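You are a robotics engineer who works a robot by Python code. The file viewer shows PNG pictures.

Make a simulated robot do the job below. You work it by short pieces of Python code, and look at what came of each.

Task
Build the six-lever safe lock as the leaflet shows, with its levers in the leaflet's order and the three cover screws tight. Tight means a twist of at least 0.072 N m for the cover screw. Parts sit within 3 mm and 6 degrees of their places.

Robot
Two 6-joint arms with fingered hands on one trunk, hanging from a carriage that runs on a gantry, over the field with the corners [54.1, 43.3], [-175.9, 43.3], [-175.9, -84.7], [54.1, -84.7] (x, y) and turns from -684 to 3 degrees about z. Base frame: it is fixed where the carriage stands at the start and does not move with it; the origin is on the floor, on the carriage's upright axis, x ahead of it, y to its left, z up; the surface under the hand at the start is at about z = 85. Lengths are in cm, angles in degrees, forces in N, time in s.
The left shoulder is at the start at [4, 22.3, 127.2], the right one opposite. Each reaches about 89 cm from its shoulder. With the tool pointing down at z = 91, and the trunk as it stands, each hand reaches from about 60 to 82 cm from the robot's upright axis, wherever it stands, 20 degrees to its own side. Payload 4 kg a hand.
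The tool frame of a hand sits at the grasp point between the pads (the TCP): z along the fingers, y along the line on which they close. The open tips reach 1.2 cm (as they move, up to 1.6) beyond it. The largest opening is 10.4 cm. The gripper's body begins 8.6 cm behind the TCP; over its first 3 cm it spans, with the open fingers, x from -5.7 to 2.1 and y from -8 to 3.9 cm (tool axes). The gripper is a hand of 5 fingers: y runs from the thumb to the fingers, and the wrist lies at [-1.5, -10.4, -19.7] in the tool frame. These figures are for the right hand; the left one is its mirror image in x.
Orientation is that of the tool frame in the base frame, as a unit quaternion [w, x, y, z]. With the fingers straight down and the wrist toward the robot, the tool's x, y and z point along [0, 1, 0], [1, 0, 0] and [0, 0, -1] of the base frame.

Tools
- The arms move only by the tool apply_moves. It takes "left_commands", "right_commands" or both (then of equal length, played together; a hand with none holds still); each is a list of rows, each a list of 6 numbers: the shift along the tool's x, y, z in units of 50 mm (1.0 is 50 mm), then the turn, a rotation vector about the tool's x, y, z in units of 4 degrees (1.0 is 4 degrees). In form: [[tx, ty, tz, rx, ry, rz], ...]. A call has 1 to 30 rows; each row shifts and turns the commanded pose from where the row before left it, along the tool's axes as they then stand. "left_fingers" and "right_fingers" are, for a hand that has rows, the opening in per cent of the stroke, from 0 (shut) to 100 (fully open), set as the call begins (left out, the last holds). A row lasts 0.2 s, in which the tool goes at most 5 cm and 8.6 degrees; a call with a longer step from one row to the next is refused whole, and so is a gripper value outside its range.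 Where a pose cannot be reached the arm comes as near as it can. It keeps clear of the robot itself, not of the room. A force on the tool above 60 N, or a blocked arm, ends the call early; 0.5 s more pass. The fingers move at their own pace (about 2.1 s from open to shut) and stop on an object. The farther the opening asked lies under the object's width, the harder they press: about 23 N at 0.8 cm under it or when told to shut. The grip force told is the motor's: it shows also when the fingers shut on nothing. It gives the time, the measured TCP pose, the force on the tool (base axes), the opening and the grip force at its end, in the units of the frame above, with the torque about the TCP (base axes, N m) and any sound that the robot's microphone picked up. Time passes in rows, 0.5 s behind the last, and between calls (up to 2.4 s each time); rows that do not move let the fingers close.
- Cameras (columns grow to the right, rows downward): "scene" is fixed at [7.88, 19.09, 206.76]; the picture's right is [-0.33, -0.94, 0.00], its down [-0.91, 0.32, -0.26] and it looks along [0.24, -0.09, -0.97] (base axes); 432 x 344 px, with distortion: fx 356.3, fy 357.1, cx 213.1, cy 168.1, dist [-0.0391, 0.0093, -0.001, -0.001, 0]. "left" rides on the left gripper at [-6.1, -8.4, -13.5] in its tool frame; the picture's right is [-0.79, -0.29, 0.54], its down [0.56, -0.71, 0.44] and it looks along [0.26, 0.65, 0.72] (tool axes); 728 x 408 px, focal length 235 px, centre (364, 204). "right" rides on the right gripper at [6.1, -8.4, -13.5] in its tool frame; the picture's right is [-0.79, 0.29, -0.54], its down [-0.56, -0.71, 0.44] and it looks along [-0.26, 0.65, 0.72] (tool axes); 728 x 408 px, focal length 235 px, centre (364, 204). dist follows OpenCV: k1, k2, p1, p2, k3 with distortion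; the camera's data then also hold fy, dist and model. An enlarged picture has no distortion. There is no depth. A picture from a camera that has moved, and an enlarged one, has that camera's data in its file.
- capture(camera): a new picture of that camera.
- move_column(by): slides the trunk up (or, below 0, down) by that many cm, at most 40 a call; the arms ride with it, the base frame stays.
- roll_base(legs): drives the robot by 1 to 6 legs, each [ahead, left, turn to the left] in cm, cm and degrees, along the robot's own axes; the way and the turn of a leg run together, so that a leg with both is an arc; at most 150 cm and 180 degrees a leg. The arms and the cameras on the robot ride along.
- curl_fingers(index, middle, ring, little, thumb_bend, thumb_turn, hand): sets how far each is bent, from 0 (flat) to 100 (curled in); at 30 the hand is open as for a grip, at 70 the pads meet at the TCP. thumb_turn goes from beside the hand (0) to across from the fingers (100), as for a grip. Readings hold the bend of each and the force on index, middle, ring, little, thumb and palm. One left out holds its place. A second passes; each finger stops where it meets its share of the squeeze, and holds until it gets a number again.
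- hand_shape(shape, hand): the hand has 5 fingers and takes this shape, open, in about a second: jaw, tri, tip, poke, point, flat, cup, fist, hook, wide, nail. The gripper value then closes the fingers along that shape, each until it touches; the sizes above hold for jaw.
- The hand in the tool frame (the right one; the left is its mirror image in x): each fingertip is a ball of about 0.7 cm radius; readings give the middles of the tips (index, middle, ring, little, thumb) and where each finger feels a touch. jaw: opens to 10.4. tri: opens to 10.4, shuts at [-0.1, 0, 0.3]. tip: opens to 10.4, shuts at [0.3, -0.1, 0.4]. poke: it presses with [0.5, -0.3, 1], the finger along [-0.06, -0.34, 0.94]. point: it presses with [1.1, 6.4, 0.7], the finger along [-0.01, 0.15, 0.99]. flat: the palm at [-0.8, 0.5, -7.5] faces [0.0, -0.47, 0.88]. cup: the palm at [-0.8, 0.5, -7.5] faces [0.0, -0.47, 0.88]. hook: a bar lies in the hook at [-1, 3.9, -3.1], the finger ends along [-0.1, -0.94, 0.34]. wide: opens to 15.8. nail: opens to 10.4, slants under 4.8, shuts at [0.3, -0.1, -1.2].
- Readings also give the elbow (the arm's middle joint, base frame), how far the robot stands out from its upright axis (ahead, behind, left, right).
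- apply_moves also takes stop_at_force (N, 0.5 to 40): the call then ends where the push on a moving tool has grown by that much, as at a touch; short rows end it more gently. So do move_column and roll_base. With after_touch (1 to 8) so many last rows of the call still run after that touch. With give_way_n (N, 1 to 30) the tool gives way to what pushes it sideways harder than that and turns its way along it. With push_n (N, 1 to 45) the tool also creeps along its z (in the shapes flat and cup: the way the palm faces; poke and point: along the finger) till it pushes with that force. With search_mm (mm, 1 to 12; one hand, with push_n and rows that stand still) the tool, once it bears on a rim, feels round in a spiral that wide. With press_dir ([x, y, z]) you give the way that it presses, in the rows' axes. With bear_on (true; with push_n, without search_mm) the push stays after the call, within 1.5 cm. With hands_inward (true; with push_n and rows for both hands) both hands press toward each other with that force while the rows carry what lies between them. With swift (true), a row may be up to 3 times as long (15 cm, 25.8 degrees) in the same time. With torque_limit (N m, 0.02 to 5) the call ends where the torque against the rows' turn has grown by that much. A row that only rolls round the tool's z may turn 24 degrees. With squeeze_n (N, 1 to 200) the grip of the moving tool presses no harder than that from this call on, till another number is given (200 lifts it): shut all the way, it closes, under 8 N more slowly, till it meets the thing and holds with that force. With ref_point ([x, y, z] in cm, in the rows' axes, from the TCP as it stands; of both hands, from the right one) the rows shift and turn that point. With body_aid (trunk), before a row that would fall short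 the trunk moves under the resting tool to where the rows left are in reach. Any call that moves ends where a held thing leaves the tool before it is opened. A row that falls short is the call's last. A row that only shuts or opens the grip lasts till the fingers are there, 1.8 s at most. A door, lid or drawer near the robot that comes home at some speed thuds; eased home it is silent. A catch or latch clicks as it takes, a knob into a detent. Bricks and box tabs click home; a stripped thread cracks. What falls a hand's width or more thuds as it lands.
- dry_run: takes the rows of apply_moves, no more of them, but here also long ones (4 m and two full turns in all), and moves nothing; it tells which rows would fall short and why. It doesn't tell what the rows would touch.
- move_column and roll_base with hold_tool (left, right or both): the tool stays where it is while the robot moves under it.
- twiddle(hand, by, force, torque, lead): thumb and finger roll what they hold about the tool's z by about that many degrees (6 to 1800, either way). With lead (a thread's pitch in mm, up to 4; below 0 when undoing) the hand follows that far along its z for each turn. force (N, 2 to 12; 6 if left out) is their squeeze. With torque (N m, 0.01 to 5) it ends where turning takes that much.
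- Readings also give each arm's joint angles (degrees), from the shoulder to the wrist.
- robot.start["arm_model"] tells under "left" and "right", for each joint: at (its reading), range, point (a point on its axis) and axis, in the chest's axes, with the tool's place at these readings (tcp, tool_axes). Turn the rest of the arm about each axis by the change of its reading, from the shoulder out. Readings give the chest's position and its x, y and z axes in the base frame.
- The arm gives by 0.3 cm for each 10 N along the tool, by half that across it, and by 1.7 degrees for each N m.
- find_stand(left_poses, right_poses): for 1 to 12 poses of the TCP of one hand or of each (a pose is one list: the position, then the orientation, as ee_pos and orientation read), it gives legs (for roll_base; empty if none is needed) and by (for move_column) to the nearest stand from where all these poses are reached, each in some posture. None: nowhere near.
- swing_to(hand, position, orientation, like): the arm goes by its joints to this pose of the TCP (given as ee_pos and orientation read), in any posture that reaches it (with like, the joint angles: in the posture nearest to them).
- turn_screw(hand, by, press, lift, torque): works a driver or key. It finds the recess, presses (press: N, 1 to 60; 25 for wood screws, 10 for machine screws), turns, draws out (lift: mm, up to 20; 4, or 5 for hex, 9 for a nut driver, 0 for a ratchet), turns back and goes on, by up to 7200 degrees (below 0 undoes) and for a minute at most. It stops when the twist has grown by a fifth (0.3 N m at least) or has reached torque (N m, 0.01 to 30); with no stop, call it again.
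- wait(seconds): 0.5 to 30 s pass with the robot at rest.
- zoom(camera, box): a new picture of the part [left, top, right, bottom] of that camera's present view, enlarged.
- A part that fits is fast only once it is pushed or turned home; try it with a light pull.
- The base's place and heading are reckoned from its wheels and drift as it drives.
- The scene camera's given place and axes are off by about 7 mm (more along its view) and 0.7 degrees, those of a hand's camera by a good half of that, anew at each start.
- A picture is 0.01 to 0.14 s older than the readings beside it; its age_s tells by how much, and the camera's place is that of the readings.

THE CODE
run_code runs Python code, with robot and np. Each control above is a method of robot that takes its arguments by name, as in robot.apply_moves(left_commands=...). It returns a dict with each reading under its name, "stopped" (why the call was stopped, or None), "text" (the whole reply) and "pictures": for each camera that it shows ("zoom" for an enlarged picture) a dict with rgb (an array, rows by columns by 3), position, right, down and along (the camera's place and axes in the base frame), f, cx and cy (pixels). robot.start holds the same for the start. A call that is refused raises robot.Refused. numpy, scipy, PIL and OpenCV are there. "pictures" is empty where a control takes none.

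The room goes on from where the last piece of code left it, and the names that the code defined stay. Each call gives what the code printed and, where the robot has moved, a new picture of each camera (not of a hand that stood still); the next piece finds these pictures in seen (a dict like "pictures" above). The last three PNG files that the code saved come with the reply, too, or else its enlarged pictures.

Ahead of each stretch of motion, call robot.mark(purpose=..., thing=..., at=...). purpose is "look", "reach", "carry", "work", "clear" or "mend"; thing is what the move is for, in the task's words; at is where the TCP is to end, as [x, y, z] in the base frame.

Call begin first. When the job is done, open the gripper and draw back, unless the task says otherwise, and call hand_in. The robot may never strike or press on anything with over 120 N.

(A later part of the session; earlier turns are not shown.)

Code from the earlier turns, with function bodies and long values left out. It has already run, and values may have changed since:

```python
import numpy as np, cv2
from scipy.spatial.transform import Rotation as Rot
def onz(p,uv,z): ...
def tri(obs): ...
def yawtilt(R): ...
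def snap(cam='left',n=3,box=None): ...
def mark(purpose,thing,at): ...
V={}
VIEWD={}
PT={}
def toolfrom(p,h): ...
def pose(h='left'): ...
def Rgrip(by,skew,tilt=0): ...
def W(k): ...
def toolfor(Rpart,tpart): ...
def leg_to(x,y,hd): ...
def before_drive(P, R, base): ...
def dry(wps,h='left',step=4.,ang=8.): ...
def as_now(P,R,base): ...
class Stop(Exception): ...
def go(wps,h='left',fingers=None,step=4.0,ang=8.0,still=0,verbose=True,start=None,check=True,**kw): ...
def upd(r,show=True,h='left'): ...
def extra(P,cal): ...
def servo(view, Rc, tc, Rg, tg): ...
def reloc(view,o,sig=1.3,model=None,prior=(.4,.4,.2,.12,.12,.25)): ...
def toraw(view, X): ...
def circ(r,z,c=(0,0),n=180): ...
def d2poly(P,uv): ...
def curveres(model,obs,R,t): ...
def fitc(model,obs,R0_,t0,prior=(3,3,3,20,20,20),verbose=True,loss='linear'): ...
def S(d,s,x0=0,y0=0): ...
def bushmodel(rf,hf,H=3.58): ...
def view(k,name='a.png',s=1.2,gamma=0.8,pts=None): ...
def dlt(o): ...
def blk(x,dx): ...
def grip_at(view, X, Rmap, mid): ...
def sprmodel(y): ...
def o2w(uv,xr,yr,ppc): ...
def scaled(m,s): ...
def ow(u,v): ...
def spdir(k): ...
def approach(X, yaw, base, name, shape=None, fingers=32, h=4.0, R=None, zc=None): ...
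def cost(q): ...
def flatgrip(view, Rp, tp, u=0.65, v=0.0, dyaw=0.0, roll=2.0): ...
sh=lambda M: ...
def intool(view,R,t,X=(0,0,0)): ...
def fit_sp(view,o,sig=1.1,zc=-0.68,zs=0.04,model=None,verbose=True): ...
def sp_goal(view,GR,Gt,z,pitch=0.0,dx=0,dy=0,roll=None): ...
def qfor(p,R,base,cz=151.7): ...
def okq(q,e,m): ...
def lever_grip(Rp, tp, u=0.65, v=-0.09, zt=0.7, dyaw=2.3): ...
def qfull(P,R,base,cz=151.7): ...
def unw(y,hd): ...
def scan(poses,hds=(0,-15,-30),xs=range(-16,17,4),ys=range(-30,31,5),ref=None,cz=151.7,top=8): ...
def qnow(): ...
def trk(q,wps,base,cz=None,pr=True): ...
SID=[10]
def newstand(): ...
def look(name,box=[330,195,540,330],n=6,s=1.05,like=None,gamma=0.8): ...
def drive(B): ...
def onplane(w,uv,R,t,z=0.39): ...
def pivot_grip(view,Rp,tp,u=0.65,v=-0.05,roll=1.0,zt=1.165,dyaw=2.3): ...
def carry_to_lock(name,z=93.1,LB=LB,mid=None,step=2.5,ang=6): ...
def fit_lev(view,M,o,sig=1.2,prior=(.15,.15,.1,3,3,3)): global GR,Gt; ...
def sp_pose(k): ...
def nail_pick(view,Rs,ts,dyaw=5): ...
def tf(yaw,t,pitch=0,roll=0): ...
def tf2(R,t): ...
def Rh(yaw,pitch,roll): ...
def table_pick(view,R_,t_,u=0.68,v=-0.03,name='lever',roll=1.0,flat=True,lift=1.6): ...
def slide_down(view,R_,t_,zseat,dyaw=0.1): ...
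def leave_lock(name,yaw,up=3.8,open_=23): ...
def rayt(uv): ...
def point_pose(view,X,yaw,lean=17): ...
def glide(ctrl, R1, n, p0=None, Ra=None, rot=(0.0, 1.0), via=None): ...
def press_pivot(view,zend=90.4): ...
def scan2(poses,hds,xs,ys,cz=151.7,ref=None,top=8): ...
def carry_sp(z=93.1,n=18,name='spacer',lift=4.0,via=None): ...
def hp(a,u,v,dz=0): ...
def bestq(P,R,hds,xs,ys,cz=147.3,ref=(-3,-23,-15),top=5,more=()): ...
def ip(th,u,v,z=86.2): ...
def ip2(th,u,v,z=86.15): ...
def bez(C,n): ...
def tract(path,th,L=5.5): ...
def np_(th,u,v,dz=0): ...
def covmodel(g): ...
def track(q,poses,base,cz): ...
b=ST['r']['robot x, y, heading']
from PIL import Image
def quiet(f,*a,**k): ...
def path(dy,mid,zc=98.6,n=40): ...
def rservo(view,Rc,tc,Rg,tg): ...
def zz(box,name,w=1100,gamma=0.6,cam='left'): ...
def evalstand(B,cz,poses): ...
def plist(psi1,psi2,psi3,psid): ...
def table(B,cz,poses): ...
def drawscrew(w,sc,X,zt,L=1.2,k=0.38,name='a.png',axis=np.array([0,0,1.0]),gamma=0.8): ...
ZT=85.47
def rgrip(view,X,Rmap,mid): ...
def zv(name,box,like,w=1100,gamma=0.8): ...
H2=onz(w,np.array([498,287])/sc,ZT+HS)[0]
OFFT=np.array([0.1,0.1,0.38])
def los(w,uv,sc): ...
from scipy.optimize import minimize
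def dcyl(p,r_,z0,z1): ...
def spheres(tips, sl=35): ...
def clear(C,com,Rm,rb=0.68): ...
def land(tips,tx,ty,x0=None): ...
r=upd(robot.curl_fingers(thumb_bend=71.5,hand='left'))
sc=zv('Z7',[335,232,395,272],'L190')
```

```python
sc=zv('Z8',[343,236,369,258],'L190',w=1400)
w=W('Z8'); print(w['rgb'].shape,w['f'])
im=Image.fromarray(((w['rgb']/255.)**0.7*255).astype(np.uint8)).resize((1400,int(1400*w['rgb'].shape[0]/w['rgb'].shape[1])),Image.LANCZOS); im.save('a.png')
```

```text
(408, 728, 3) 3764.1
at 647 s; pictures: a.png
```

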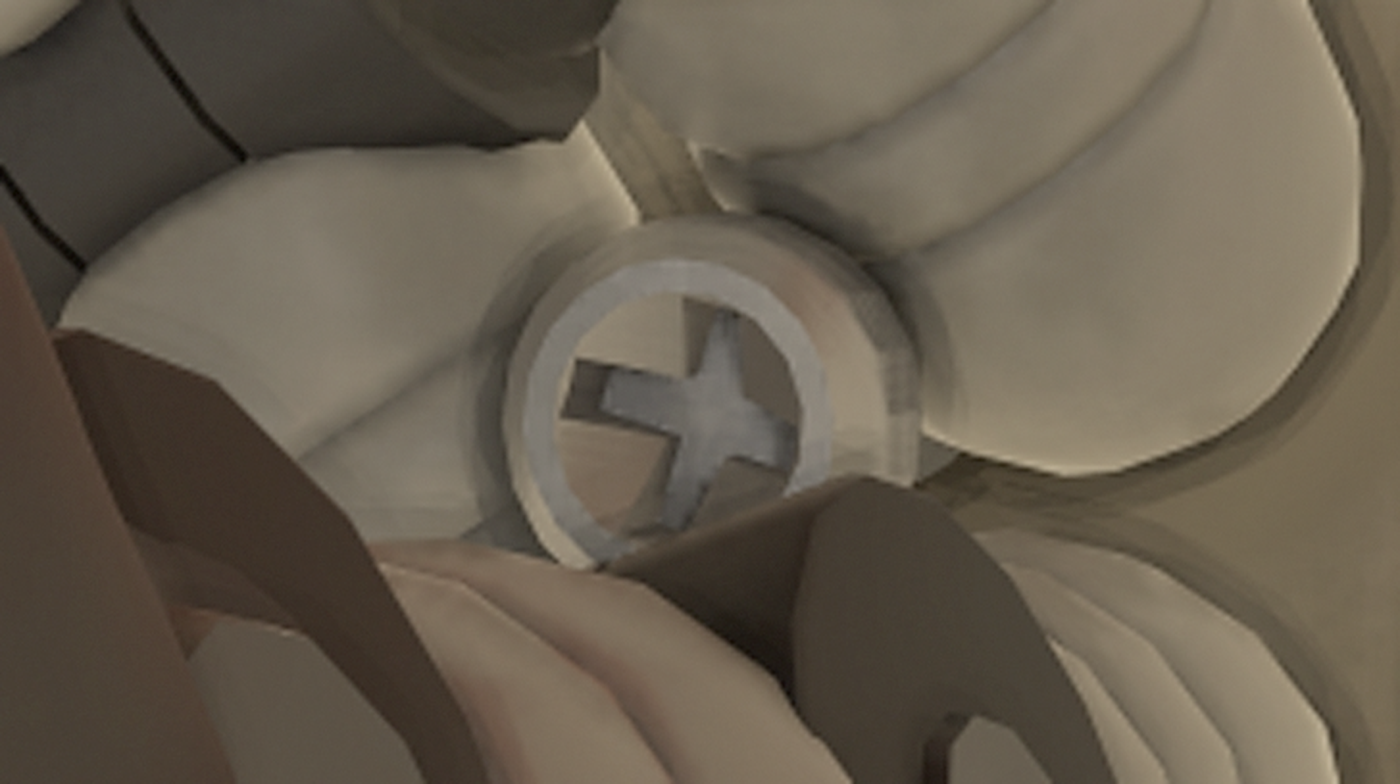

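```python
def screwpose(w,sc,top,bot,depth=0.31,ztop=None):
    # axis (head -> tip) in the tool frame from the top ring's middle and the recess's bottom
    ot,d0=los(w,top,sc); _,d1=los(w,bot,sc); Xt=ot+d0*(ztop-ot[2])
    u=d1/np.linalg.norm(d1); q=ot-Xt; bb=q@u; s=-bb+np.sqrt(bb*bb-q@q+depth**2)
    a=(ot+u*s-Xt)/depth; return Xt,a
w=W('Z8')
for zt in (-0.5,-0.7,-0.9):
    Xt,a=screwpose(w,sc,(677,418),(714,416),ztop=zt); print(np.round(Xt+OFFT,2),np.round(a,2),np.degrees(np.arccos(a[2])).round(1),'notch',np.round(Xt+OFFT+a*(0.39-Xt[2]-OFFT[2])/a[2],2),'tip',np.round(Xt+OFFT+1.67*a,2))
```

```text
[ 0.25  0.7  -0.12] [0.15 0.43 0.89] 27.1 notch [0.33 0.94 0.39] tip [0.49 1.42 1.37]
[ 0.15  0.56 -0.32] [0.15 0.43 0.89] 27.3 notch [0.27 0.91 0.39] tip [0.4  1.29 1.16]
[ 0.05  0.43 -0.52] [0.15 0.43 0.89] 27.5 notch [0.21 0.88 0.39] tip [0.31 1.16 0.96]
at 647 s; pictures: none, as the robot has not moved
```

```python
def st(r): print(r['left_fingertips'][:2],r['left_fingertips'][4],r['left_finger forces'], r.get('left_touch'),r['left_bend'])
def zshow(name,box=[338,232,378,268],w_=1400,gamma=0.7,like='L190'):
    sc=zv(name,box,like,w=w_); w=W(name)
    Image.fromarray(((w['rgb']/255.)**gamma*255).astype(np.uint8)).resize((w_,int(w_*w['rgb'].shape[0]/w['rgb'].shape[1])),Image.LANCZOS).save('a.png'); return sc
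r=upd(robot.curl_fingers(middle=71.5,hand='left')); st(r)
sc=zshow('Z9')
```

```text
t=647.6 stop=None pos=[46.35, -13.71, 86.47] ypr=[39.9  0.2 -0.2] F=[0.15, -0.13, -0.06] open=0.27 grip=0.0
  | stops so far: 1
[[-0.57, 1.01, 0.37], [1.03, 0.55, 0.19]] [0.07, -0.59, 0.17] [0.1, 0.1, 0.1, 0.1, 0.0, 0.1] None [67.0, 71.0, 100.0, 100.0, 71.0, 100.0]
at 648 s; pictures: scene, a.png
```

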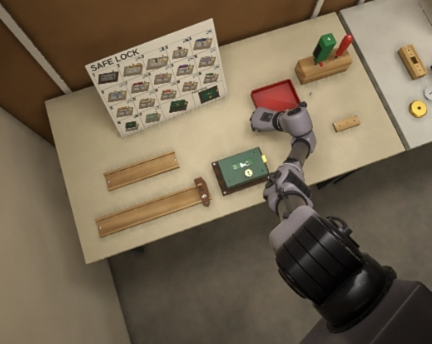

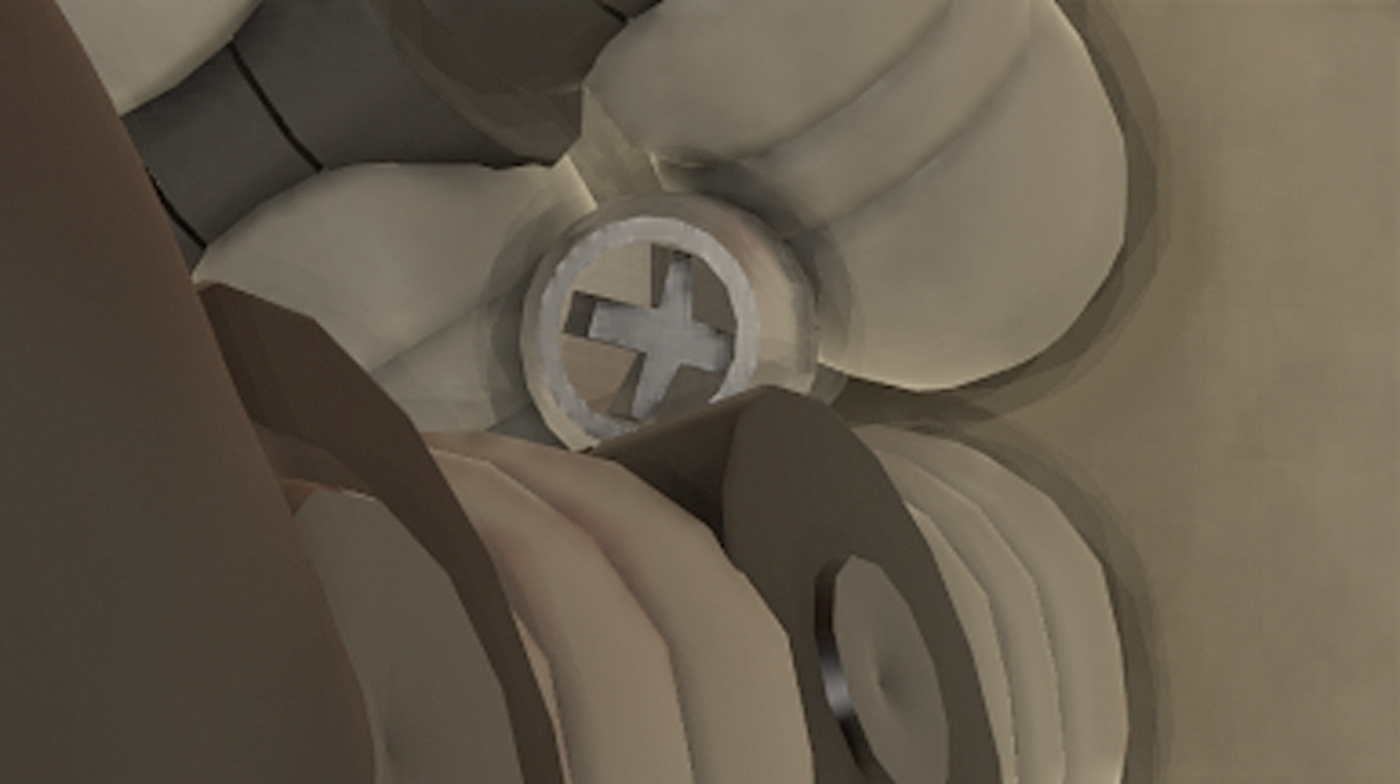

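```python
r=upd(robot.curl_fingers(middle=74,hand='left')); st(r)
sc=zshow('Z10')
```

```text
t=648.7 stop=None pos=[46.35, -13.71, 86.47] ypr=[39.9  0.2 -0.2] F=[0.05, 0.12, 0.2] open=0.3 grip=0.0
  | stops so far: 1
[[-0.57, 1.01, 0.37], [1.06, 0.21, 0.09]] [-0.02, -0.63, 0.26] [0.0, 0.0, 0.1, 0.1, 0.0, 0.0] None [67.0, 72.0, 100.0, 100.0, 70.0, 100.0]
at 649 s; pictures: scene, a.png
```

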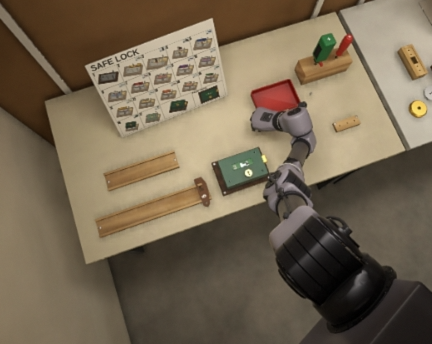

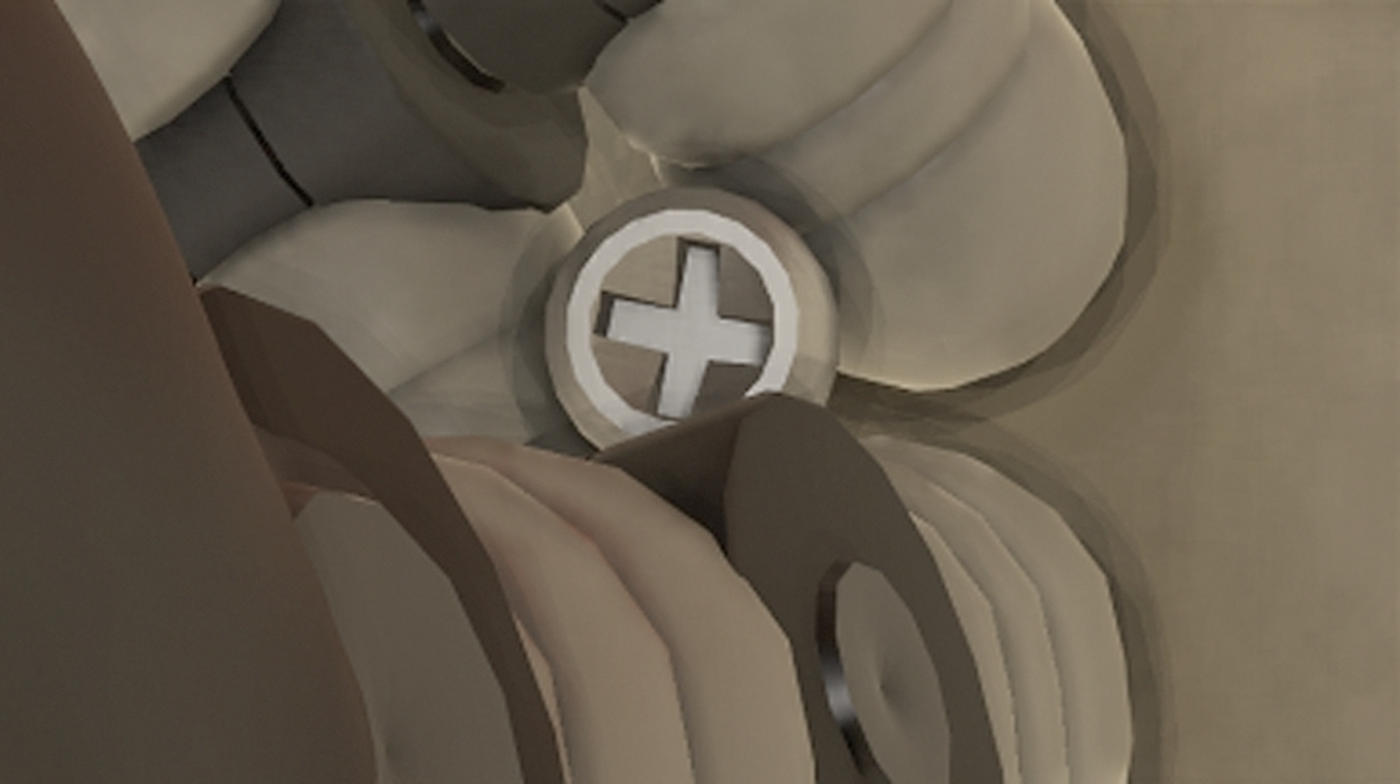

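```python
w=W('Z10')
Xt,a=screwpose(w,sc,(683,327),(690,330),ztop=-0.95); print(np.round(Xt+OFFT,2),np.round(a,2),np.degrees(np.arccos(a[2])).round(1),'tip',np.round(Xt+OFFT+1.67*a,2))
tipc=Xt+1.67*a; print('tip height',(w['tp']+w['tR']@tipc)[2]-ZT)
p,R=pose()
aw=R@a; v=np.cross(aw,[0,0,-1.0]); ang=np.arcsin(np.linalg.norm(v)); v=v/np.linalg.norm(v)
piv=p+R@tipc; wps=[]
n=12
for i in range(1,n+1):
    x=i/n; s=0.3*x+0.7*(3*x*x-2*x**3); D=Rot.from_rotvec(v*ang*s).as_matrix()
    wps.append((piv+D@(p-piv)+[0,0,-0.15*s*s],D@R,5.0))
trk(qnow(),wps,b,153.7); print(dry(wps)['text']); print(yawtilt(wps[-1][1]))
```

```text
[-0.13  0.37 -0.57] [0.33 0.47 0.82] 35.1 tip [0.42 1.15 0.8 ]
tip height 0.7083914728048057
q [ -1.  27.  59.  18. -44. 104.] margin 35 J2min 16 err 0.00 ymax 9 maxstep 5
every row is in reach
left fingertips at the last pose, as now bent (base frame): [[47.6, -13.4, 86.2], [46.0, -12.5, 86.4], [45.2, -8.2, 91.4], [44.0, -7.0, 91.4], [46.0, -13.7, 86.9]]
[ 34.396  27.952 -22.188]
at 649 s; pictures: scene
```

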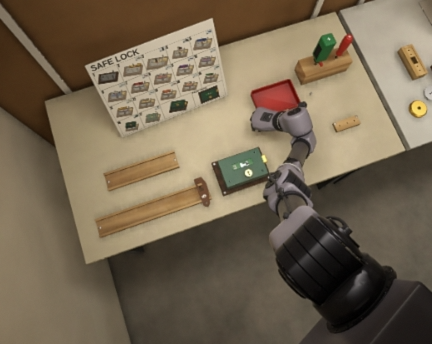

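```python
wps=[]
for i in range(1,n+1):
    x=i/n; s=0.3*x+0.7*(3*x*x-2*x**3); D=Rot.from_rotvec(v*ang*s).as_matrix()
    wps.append((piv+D@(p-piv)+[0,0,-0.3*s*s],D@R,5.0))
mark('mend','cover screw',wps[-1][0])
r=go(wps,ang=8.5,still=1); st(r)
sc=zshow('Z11',box=[325,222,405,278])
```

```text
t=651.8 stop=None pos=[46.27, -13.18, 86.55] ypr=[ 34.7  28.1 -22. ] F=[1.0, -0.8, -0.2] open=0.31 grip=0.0
  | stops so far: 1
[[-0.57, 1.01, 0.37], [1.03, 0.2, 0.03]] [-0.02, -0.63, 0.26] [0.0, 0.1, 0.0, 0.0, 0.0, 0.0] None [67.0, 72.0, 100.0, 100.0, 70.0, 100.0]
at 652 s; pictures: scene, left, a.png
```

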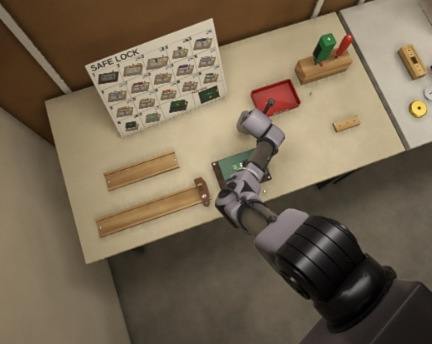

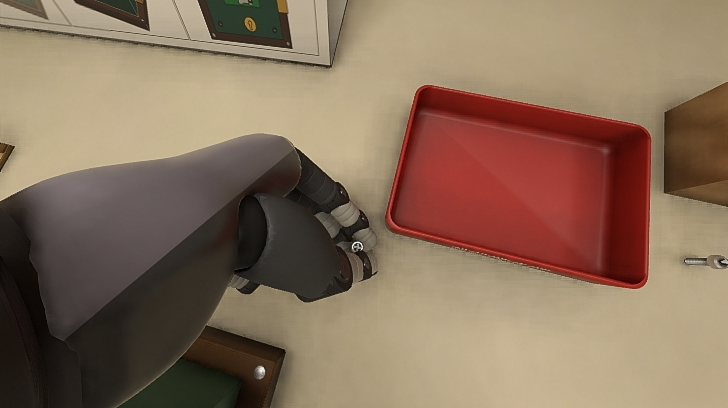

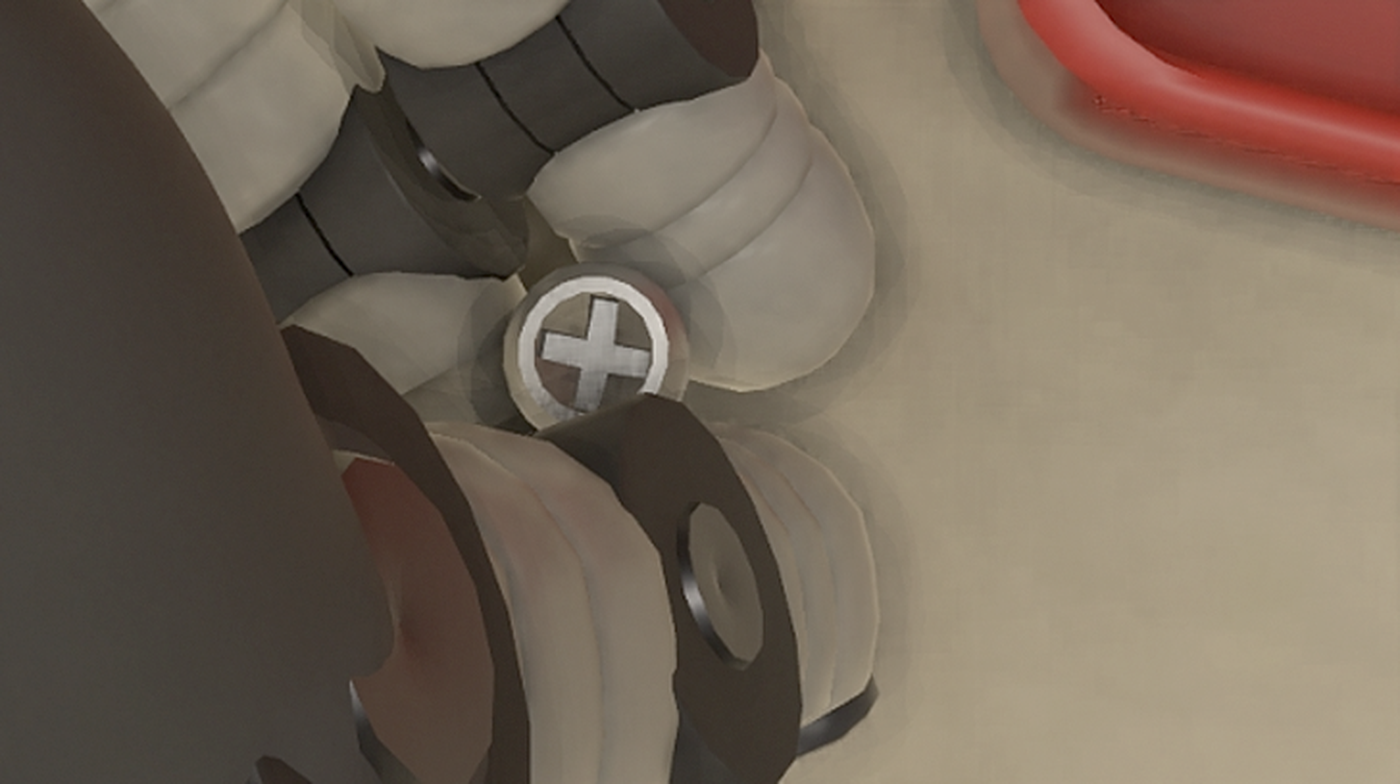

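```python
r=upd(robot.curl_fingers(index=65.5,hand='left')); st(r)
sc=zshow('Z12')
```

```text
t=652.7 stop=None pos=[46.27, -13.19, 86.55] ypr=[ 34.7  28.1 -22. ] F=[-0.02, -0.19, 0.14] open=0.64 grip=0.4
  | stops so far: 1
[[-0.64, 1.35, 0.41], [1.03, 0.2, 0.03]] [-0.02, -0.63, 0.26] [0.2, 0.0, 0.1, 0.0, 0.0, 0.1] None [65.0, 72.0, 100.0, 100.0, 70.0, 100.0]
at 653 s; pictures: scene, left, a.png
```

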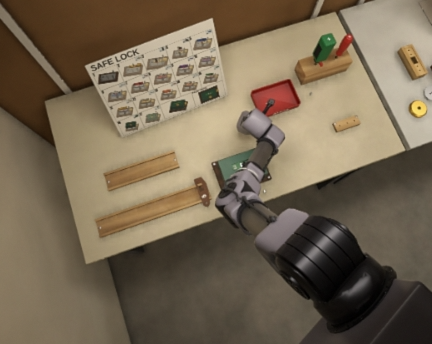

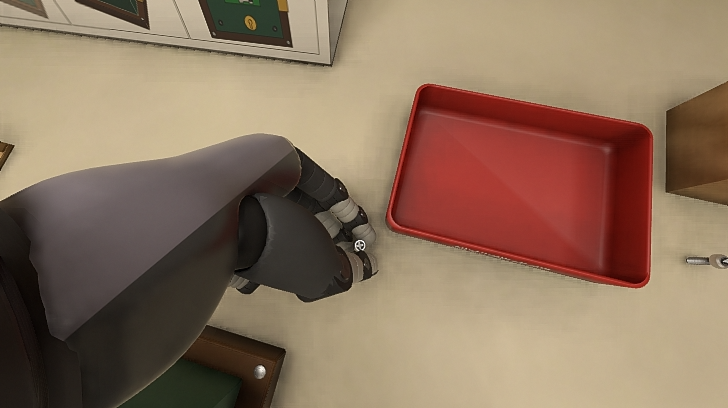

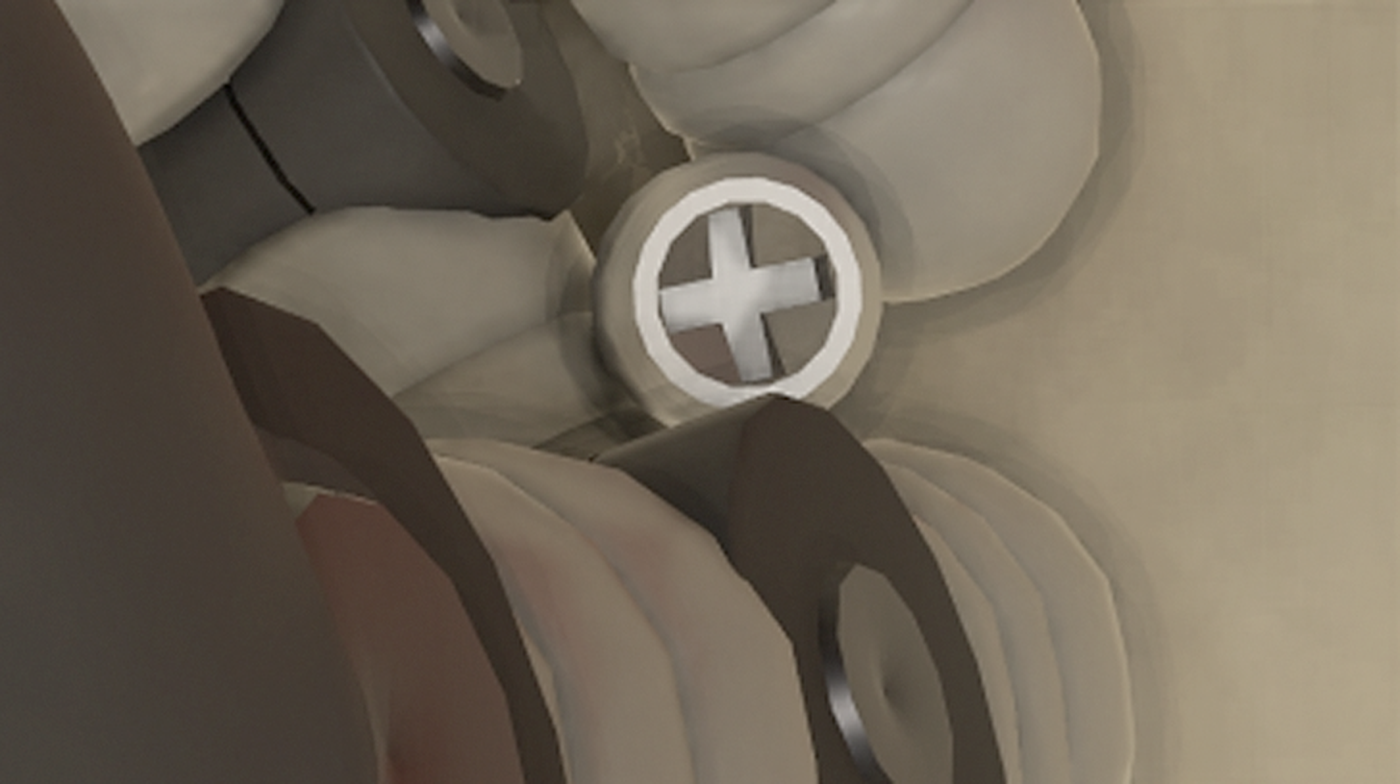

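```python
w=W('Z12')
Xt,a=screwpose(w,sc,(748,292),(738,293),ztop=-0.8); print(np.round(Xt+OFFT,2),np.round(a,2),'tip',np.round(Xt+OFFT+1.67*a,2))
p,R=pose(); aw=w['tR']@a; print('axis world',aw,np.degrees(np.arccos(-aw[2])))
tipc=Xt+1.67*a; print('tip height',(w['tp']+w['tR']@tipc)[2]-ZT)
for t in ([-0.64,1.35,0.41],[1.04,0.2,0.06],[0,-0.63,0.24]): print((w['tp']+w['tR']@(np.array(t)-OFFT))-[0,0,ZT], np.dot(t,a)+0.68)
print(np.dot(Xt+OFFT+1.67*a,a), w['tp']+w['tR']@tipc)
```

```text
[-0.31  0.45 -0.42] [0.45 0.53 0.72] tip [0.43 1.34 0.78]
axis world [-0.015  0.164 -0.986] 9.504128794755253
tip height 0.2379074248208184
[ 47.773 -12.907   0.89 ] 1.4094287656199547
[ 45.862 -12.169   1.16 ] 1.2933374610435542
[ 45.927 -13.375   1.746] 0.5166121141481292
1.4669494237434313 [ 46.99  -12.405  85.708]
at 653 s; pictures: none, as the robot has not moved
```

```python
aw=R@a; v=np.cross(aw,[0,0,-1.0]); v=v/np.linalg.norm(v); ang=np.radians(8.5)
piv=p+R@tipc; wps=[]
for i in range(1,5):
    D=Rot.from_rotvec(v*ang*i/4).as_matrix(); wps.append((piv+D@(p-piv)+[0,0,0.02*i],D@R,5.0))
wps.append((wps[-1][0]-[0,0,0.7],wps[-1][1],0.05))
r=go(wps,ang=8.5,stop_at_force=1.8); st(r)
sc=zshow('Z13')
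```

```text
t=655.5 stop=stopped in row 11 (left hand): the force on the tool changed by as much as was asked; the commanded pose now lies on the row's line, as far along as the tool got pos=[46.54, -13.23, 86.59] ypr=[ 30.3  31.8 -30.8] F=[-0.7, 0.0, 1.8] open=0.69 grip=0.5
  | left_touch: [-, [1.41, 2.08, -0.1], -, -, -]
  | stops so far: 1
  | stopped in row 11 (left hand): the force on the tool changed by as much as was asked; the commanded pose now lies on the row's line, as far along as the tool got
[[-0.64, 1.35, 0.41], [1.02, 0.04, -0.1]] [0.0, -0.69, 0.28] [0.1, 0.7, 0.0, 0.0, 0.0, 0.0] [None, [1.41, 2.08, -0.1], None, None, None] [64.0, 73.0, 100.0, 100.0, 70.0, 100.0]
at 656 s; pictures: scene, left, a.png
```

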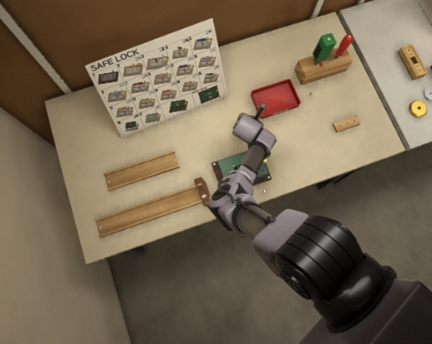

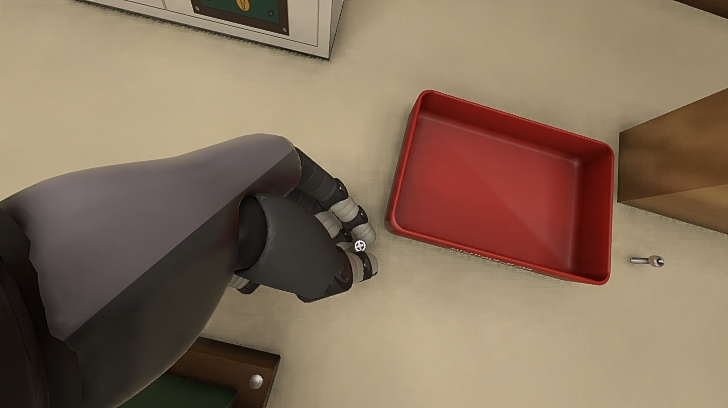

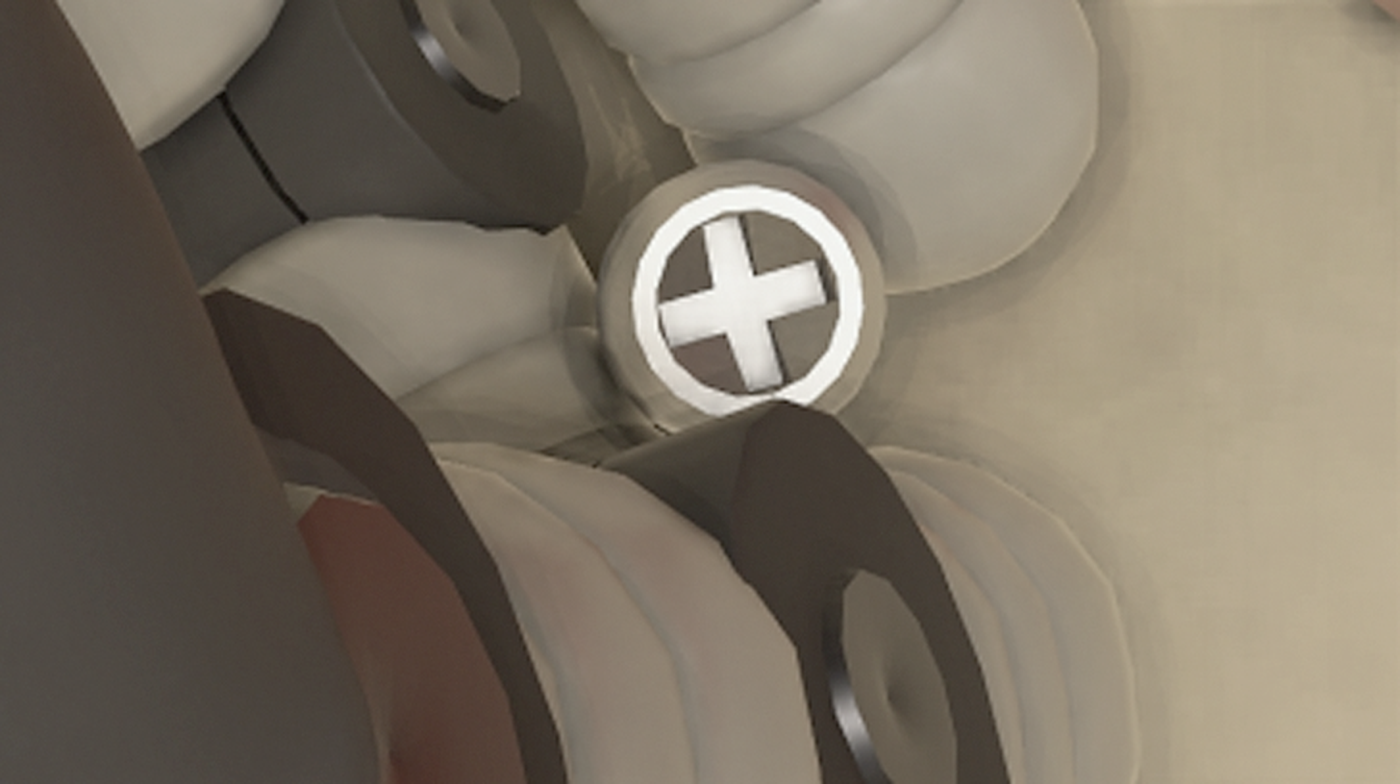

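```python
r=upd(robot.curl_fingers(index=62.3,hand='left')); st(r)
sc=zshow('Z14')
```

```text
t=656.7 stop=None pos=[46.55, -13.24, 86.61] ypr=[ 30.3  31.8 -31. ] F=[-0.29, -0.02, 0.73] open=0.84 grip=0.6
  | left_touch: [[-0.3, 1.75, 1.19], -, -, -, -]
  | stops so far: 1
[[-0.73, 1.56, 0.36], [1.02, 0.04, -0.1]] [0.0, -0.69, 0.28] [0.6, 0.0, 0.0, 0.0, 0.0, 0.0] [[-0.3, 1.75, 1.19], None, None, None, None] [64.0, 73.0, 100.0, 100.0, 70.0, 100.0]
at 657 s; pictures: scene, a.png
```

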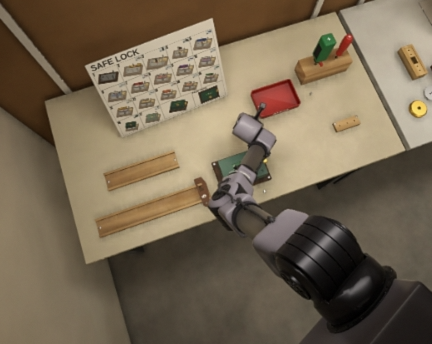

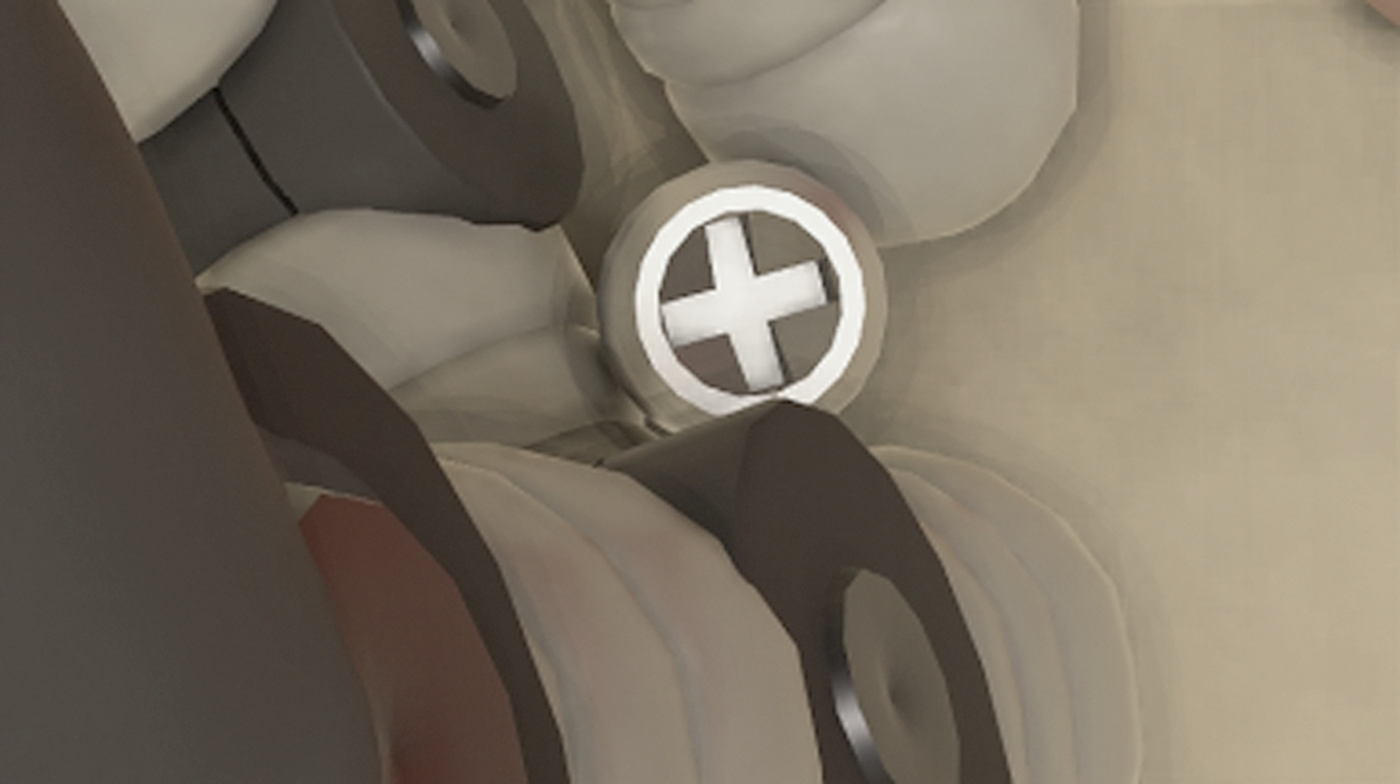

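```python
r=upd(robot.curl_fingers(thumb_bend=55,hand='left')); st(r)
w=W('Z14'); A0=onz(w,np.array([745,302])/sc,86.5)[0]; A1=onz(w,np.array([745-70,302-72])/sc,86.5)[0]
d=(A1-A0); d/=np.linalg.norm(d); print(d)
p,R=pose(); mark('clear','cover screw',p+0.9*d+[0,0,4])
r=go([(p+0.3*d+[0,0,0.08],R,0.1),(p+0.8*d+[0,0,0.2],R,0.17)]); st(r)
sc=zshow('Z15',box=[325,222,405,278])
```

```text
t=658.0 stop=None pos=[46.56, -13.24, 86.64] ypr=[ 30.3  31.8 -31. ] F=[-0.56, -0.24, 1.9] open=1.91 grip=0.9
  | left_touch: [[-0.27, 1.79, 1.18], -, -, -, -]
  | stops so far: 1
[[-0.73, 1.56, 0.36], [1.0, -0.19, -0.31]] [0.19, -1.67, 0.3] [2.3, 0.1, 0.1, 0.1, 0.0, 0.1] [[-0.27, 1.79, 1.18], None, None, None, None] [63.0, 74.0, 100.0, 100.0, 65.0, 100.0]
[0.514 0.858 0.   ]
t=660.1 stop=None pos=[46.94, -12.36, 86.74] ypr=[ 30.3  31.8 -31. ] F=[0.3, 0.1, 0.7] open=3.18 grip=0.1
  | left_touch: [[-0.3, 1.87, 1.16], -, -, -, -]
  | stops so far: 1
[[-0.73, 1.82, 0.4], [1.0, -0.19, -0.31]] [0.43, -2.76, 0.27] [0.7, 0.1, 0.1, 0.0, 0.0, 0.0] [[-0.3, 1.87, 1.16], None, None, None, None] [62.0, 74.0, 100.0, 100.0, 56.0, 100.0]
at 660 s; pictures: scene, left, a.png
```

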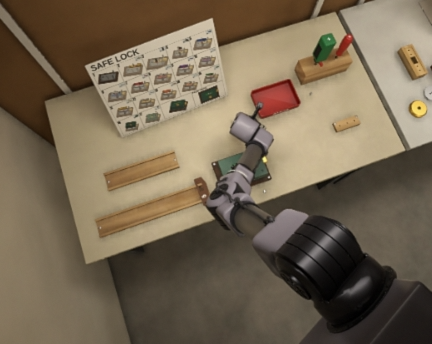

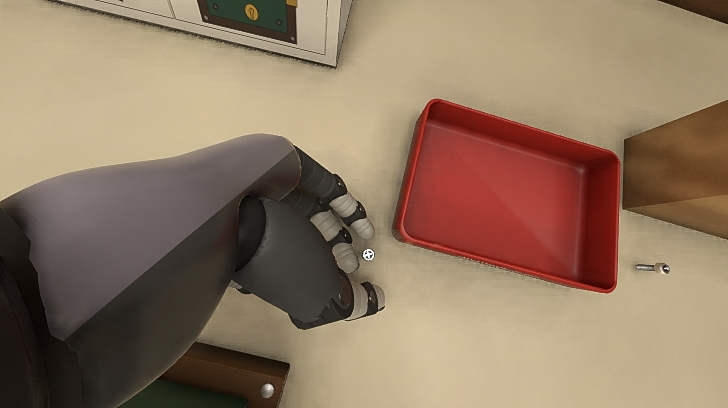

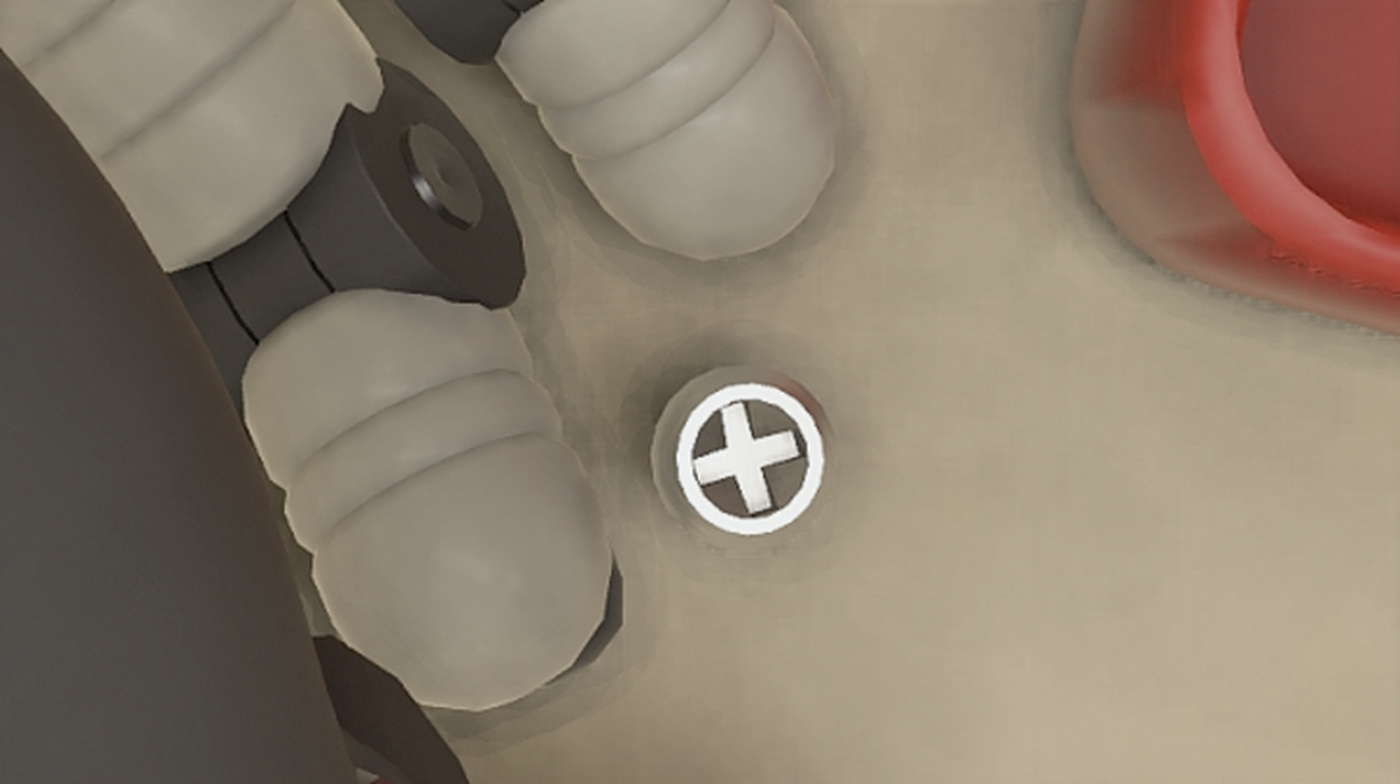

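```python
w=W('Z15'); PT['scr2']=onz(w,np.array([750,458])/sc,87.14)[0]; print(PT['scr2'])
V['S42']=snap('scene',3,box=[290,25,360,90]); V['S42']['stand']=SID[0]
ws=W('S42'); print(ws['rgb'].shape)
view('S42',name='b.png',s=1200/ws['rgb'].shape[1],pts=[PT['scr3'],PT['scr3']-[0,0,1.6]])
view('L163',name='a.png',s=1400/1050,pts=[PT['scr3'],PT['scr3']-[0,0,1.6]])
print('L163' in VIEWD)
```

```text
[ 46.92  -12.356  87.14 ]
(344, 432, 3)
True
at 660 s; pictures: b.png, a.png
```

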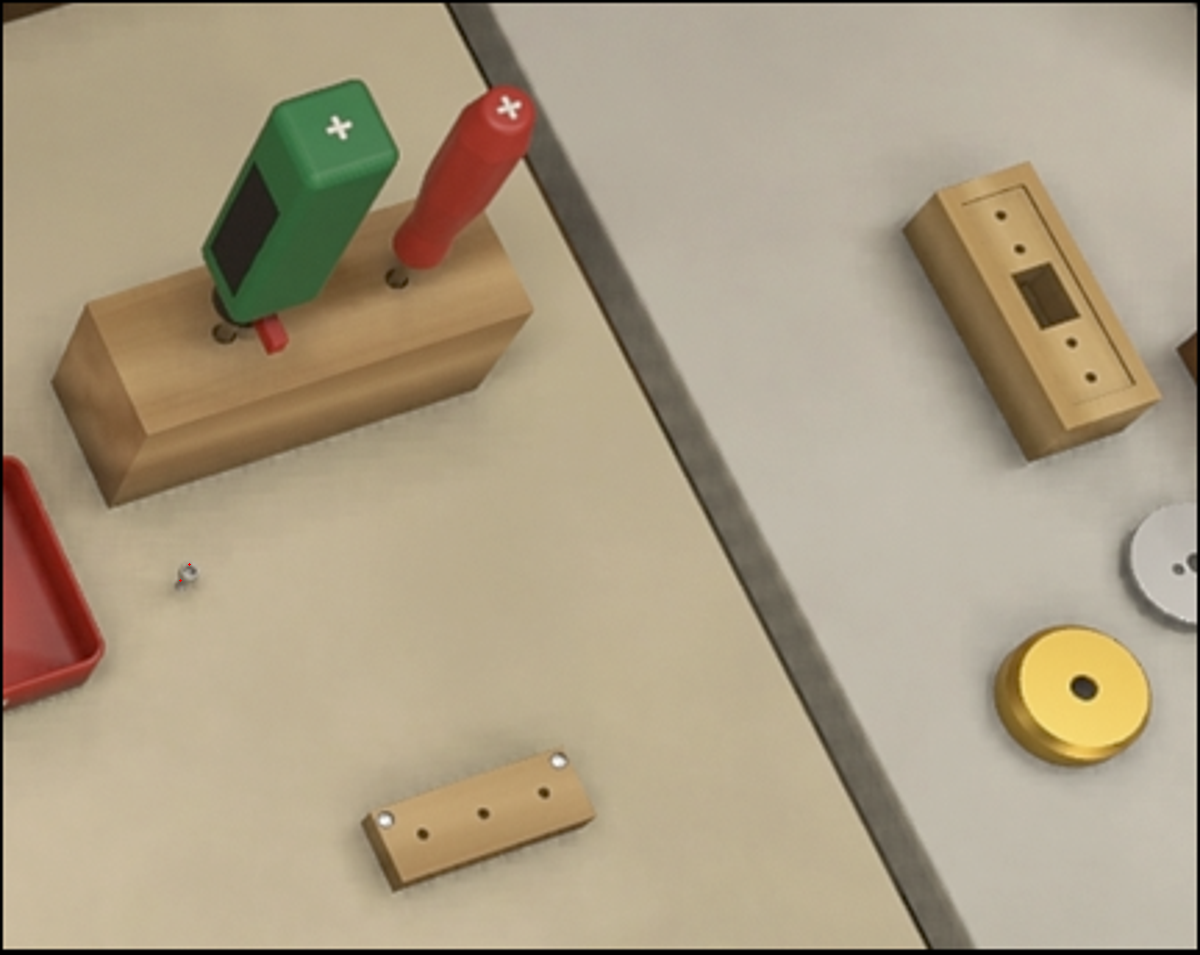

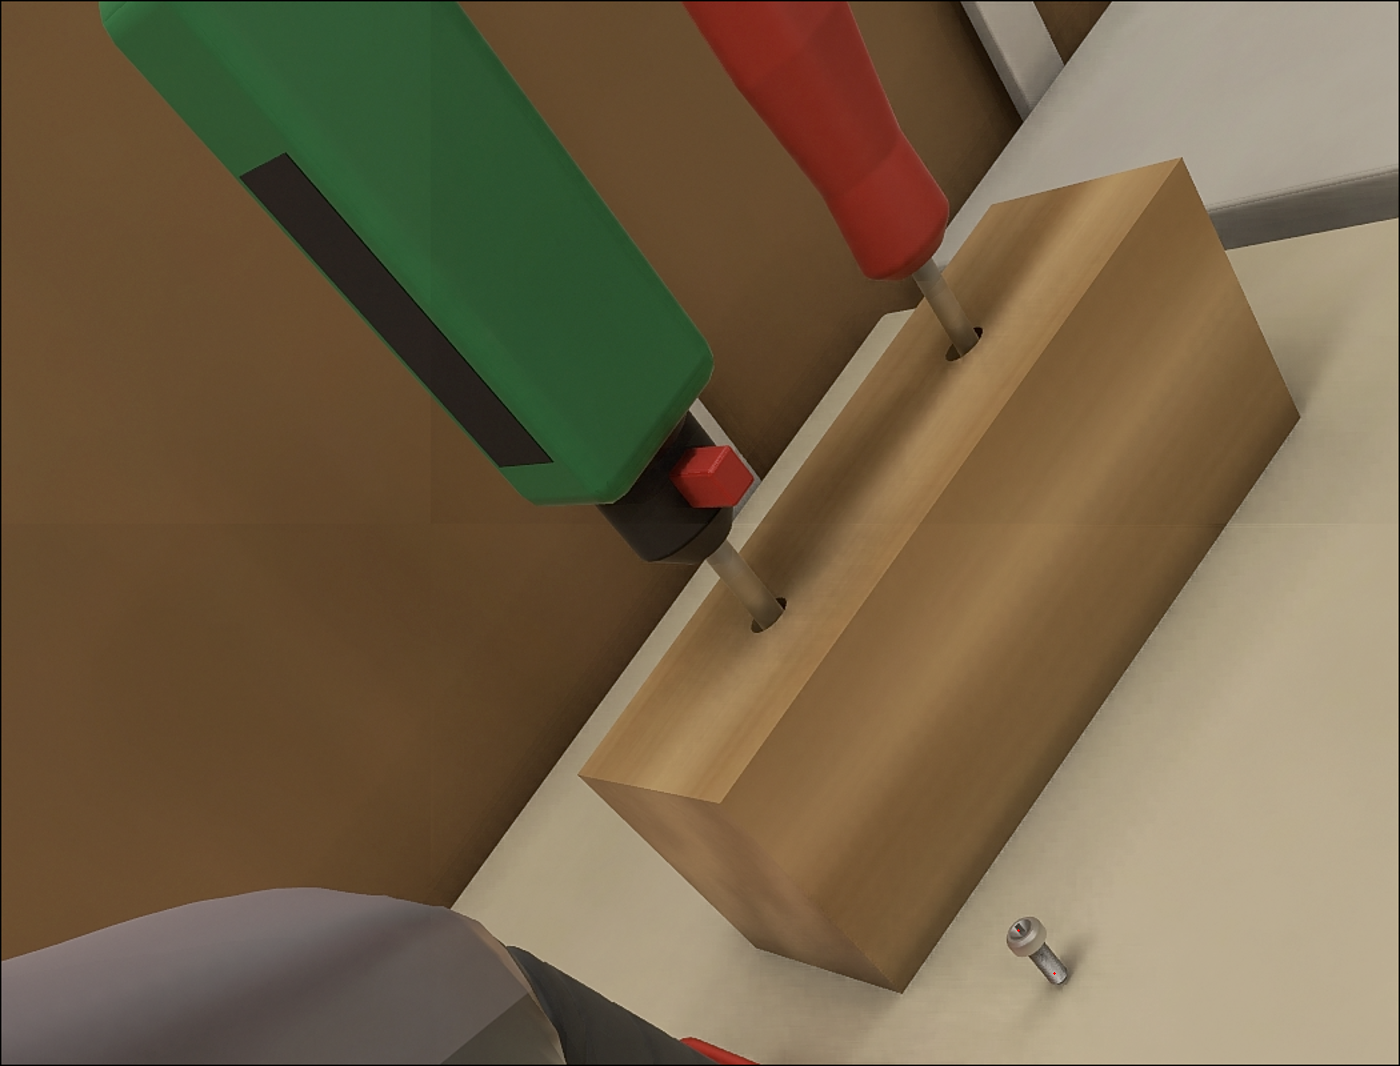

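```python
wa=W('L163'); ws=W('S42'); sa=1400/1050; ss=1200/432
pairs={'rk_tNL':((720,802),(149,436)),'rk_tFL':((579,775),(90,305)),'rk_tNR':((1182,158),(533,310)),'rk_bNL':((902,992),(110,505)),'rk_bNR':((1300,417),(479,389)),
'holeG':((768,614),(225,333)),'holeR':((964,344),(397,278)),'s_tn':((287,152),(279,214)),'s_tf':((240,177),(254,161)),'s_bn':((554,461),(233,295)),'s_bf':((501,467),(211,245)),'bar':((726,478),(278,344))}
DR={}
for k,(A_,B_) in pairs.items():
    o=tri([(wa,np.array(A_)/sa),(ws,(np.array(B_)+[2,-9])/ss)]); DR[k]=o[0] if isinstance(o,tuple) else o; print(k,o)
hx=DR['holeG']
for z_ in (108,110,112,114): print(z_,onz(ws,(np.array([339,127])+[2,-9])/ss,z_),onz(ws,(np.array([509,106])+[2,-9])/ss,z_))
```

```text
rk_tNL (array([ 56.748, -34.372,  92.348]), [0.0611607706825096, 0.061160770682507797])
rk_tFL (array([ 63.575, -34.387,  92.426]), [0.11148609208265403, 0.11148609208266562])
rk_tNR (array([ 56.767, -53.385,  92.19 ]), [0.0781937007172672, 0.07819370071724685])
rk_bNL (array([ 57.15 , -34.545,  85.086]), [0.1353593313689205, 0.13535933136891265])
rk_bNR (array([ 56.876, -53.554,  85.107]), [0.011978574744009903, 0.011978574744019286])
holeG (array([ 60.327, -39.665,  92.313]), [0.04202949814008588, 0.04202949814009588])
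holeR (array([ 60.302, -48.192,  92.245]), [0.0042627296063061735, 0.004262729606306352])
s_tn (array([ 58.729, -37.468, 104.964]), [0.03216509937821302, 0.03216509937822567])
s_tf (array([ 61.275, -37.457, 105.01 ]), [0.006034125258437079, 0.006034125258453326])
s_bn (array([ 59.045, -37.58 ,  98.487]), [0.006378412205236215, 0.006378412205252234])
s_bf (array([ 61.536, -37.585,  98.543]), [0.057520315911193116, 0.05752031591120617])
bar (array([ 57.323, -39.621,  96.146]), [0.058086766092549, 0.0580867660925544])
108 [[ 59.987 -39.578 108.   ]] [[ 58.604 -46.325 108.   ]]
110 [[ 58.935 -38.388 110.   ]] [[ 57.58 -45.   110.  ]]
112 [[ 57.883 -37.199 112.   ]] [[ 56.555 -43.674 112.   ]]
114 [[ 56.83  -36.009 114.   ]] [[ 55.531 -42.348 114.   ]]
at 660 s; pictures: none, as the robot has not moved
```

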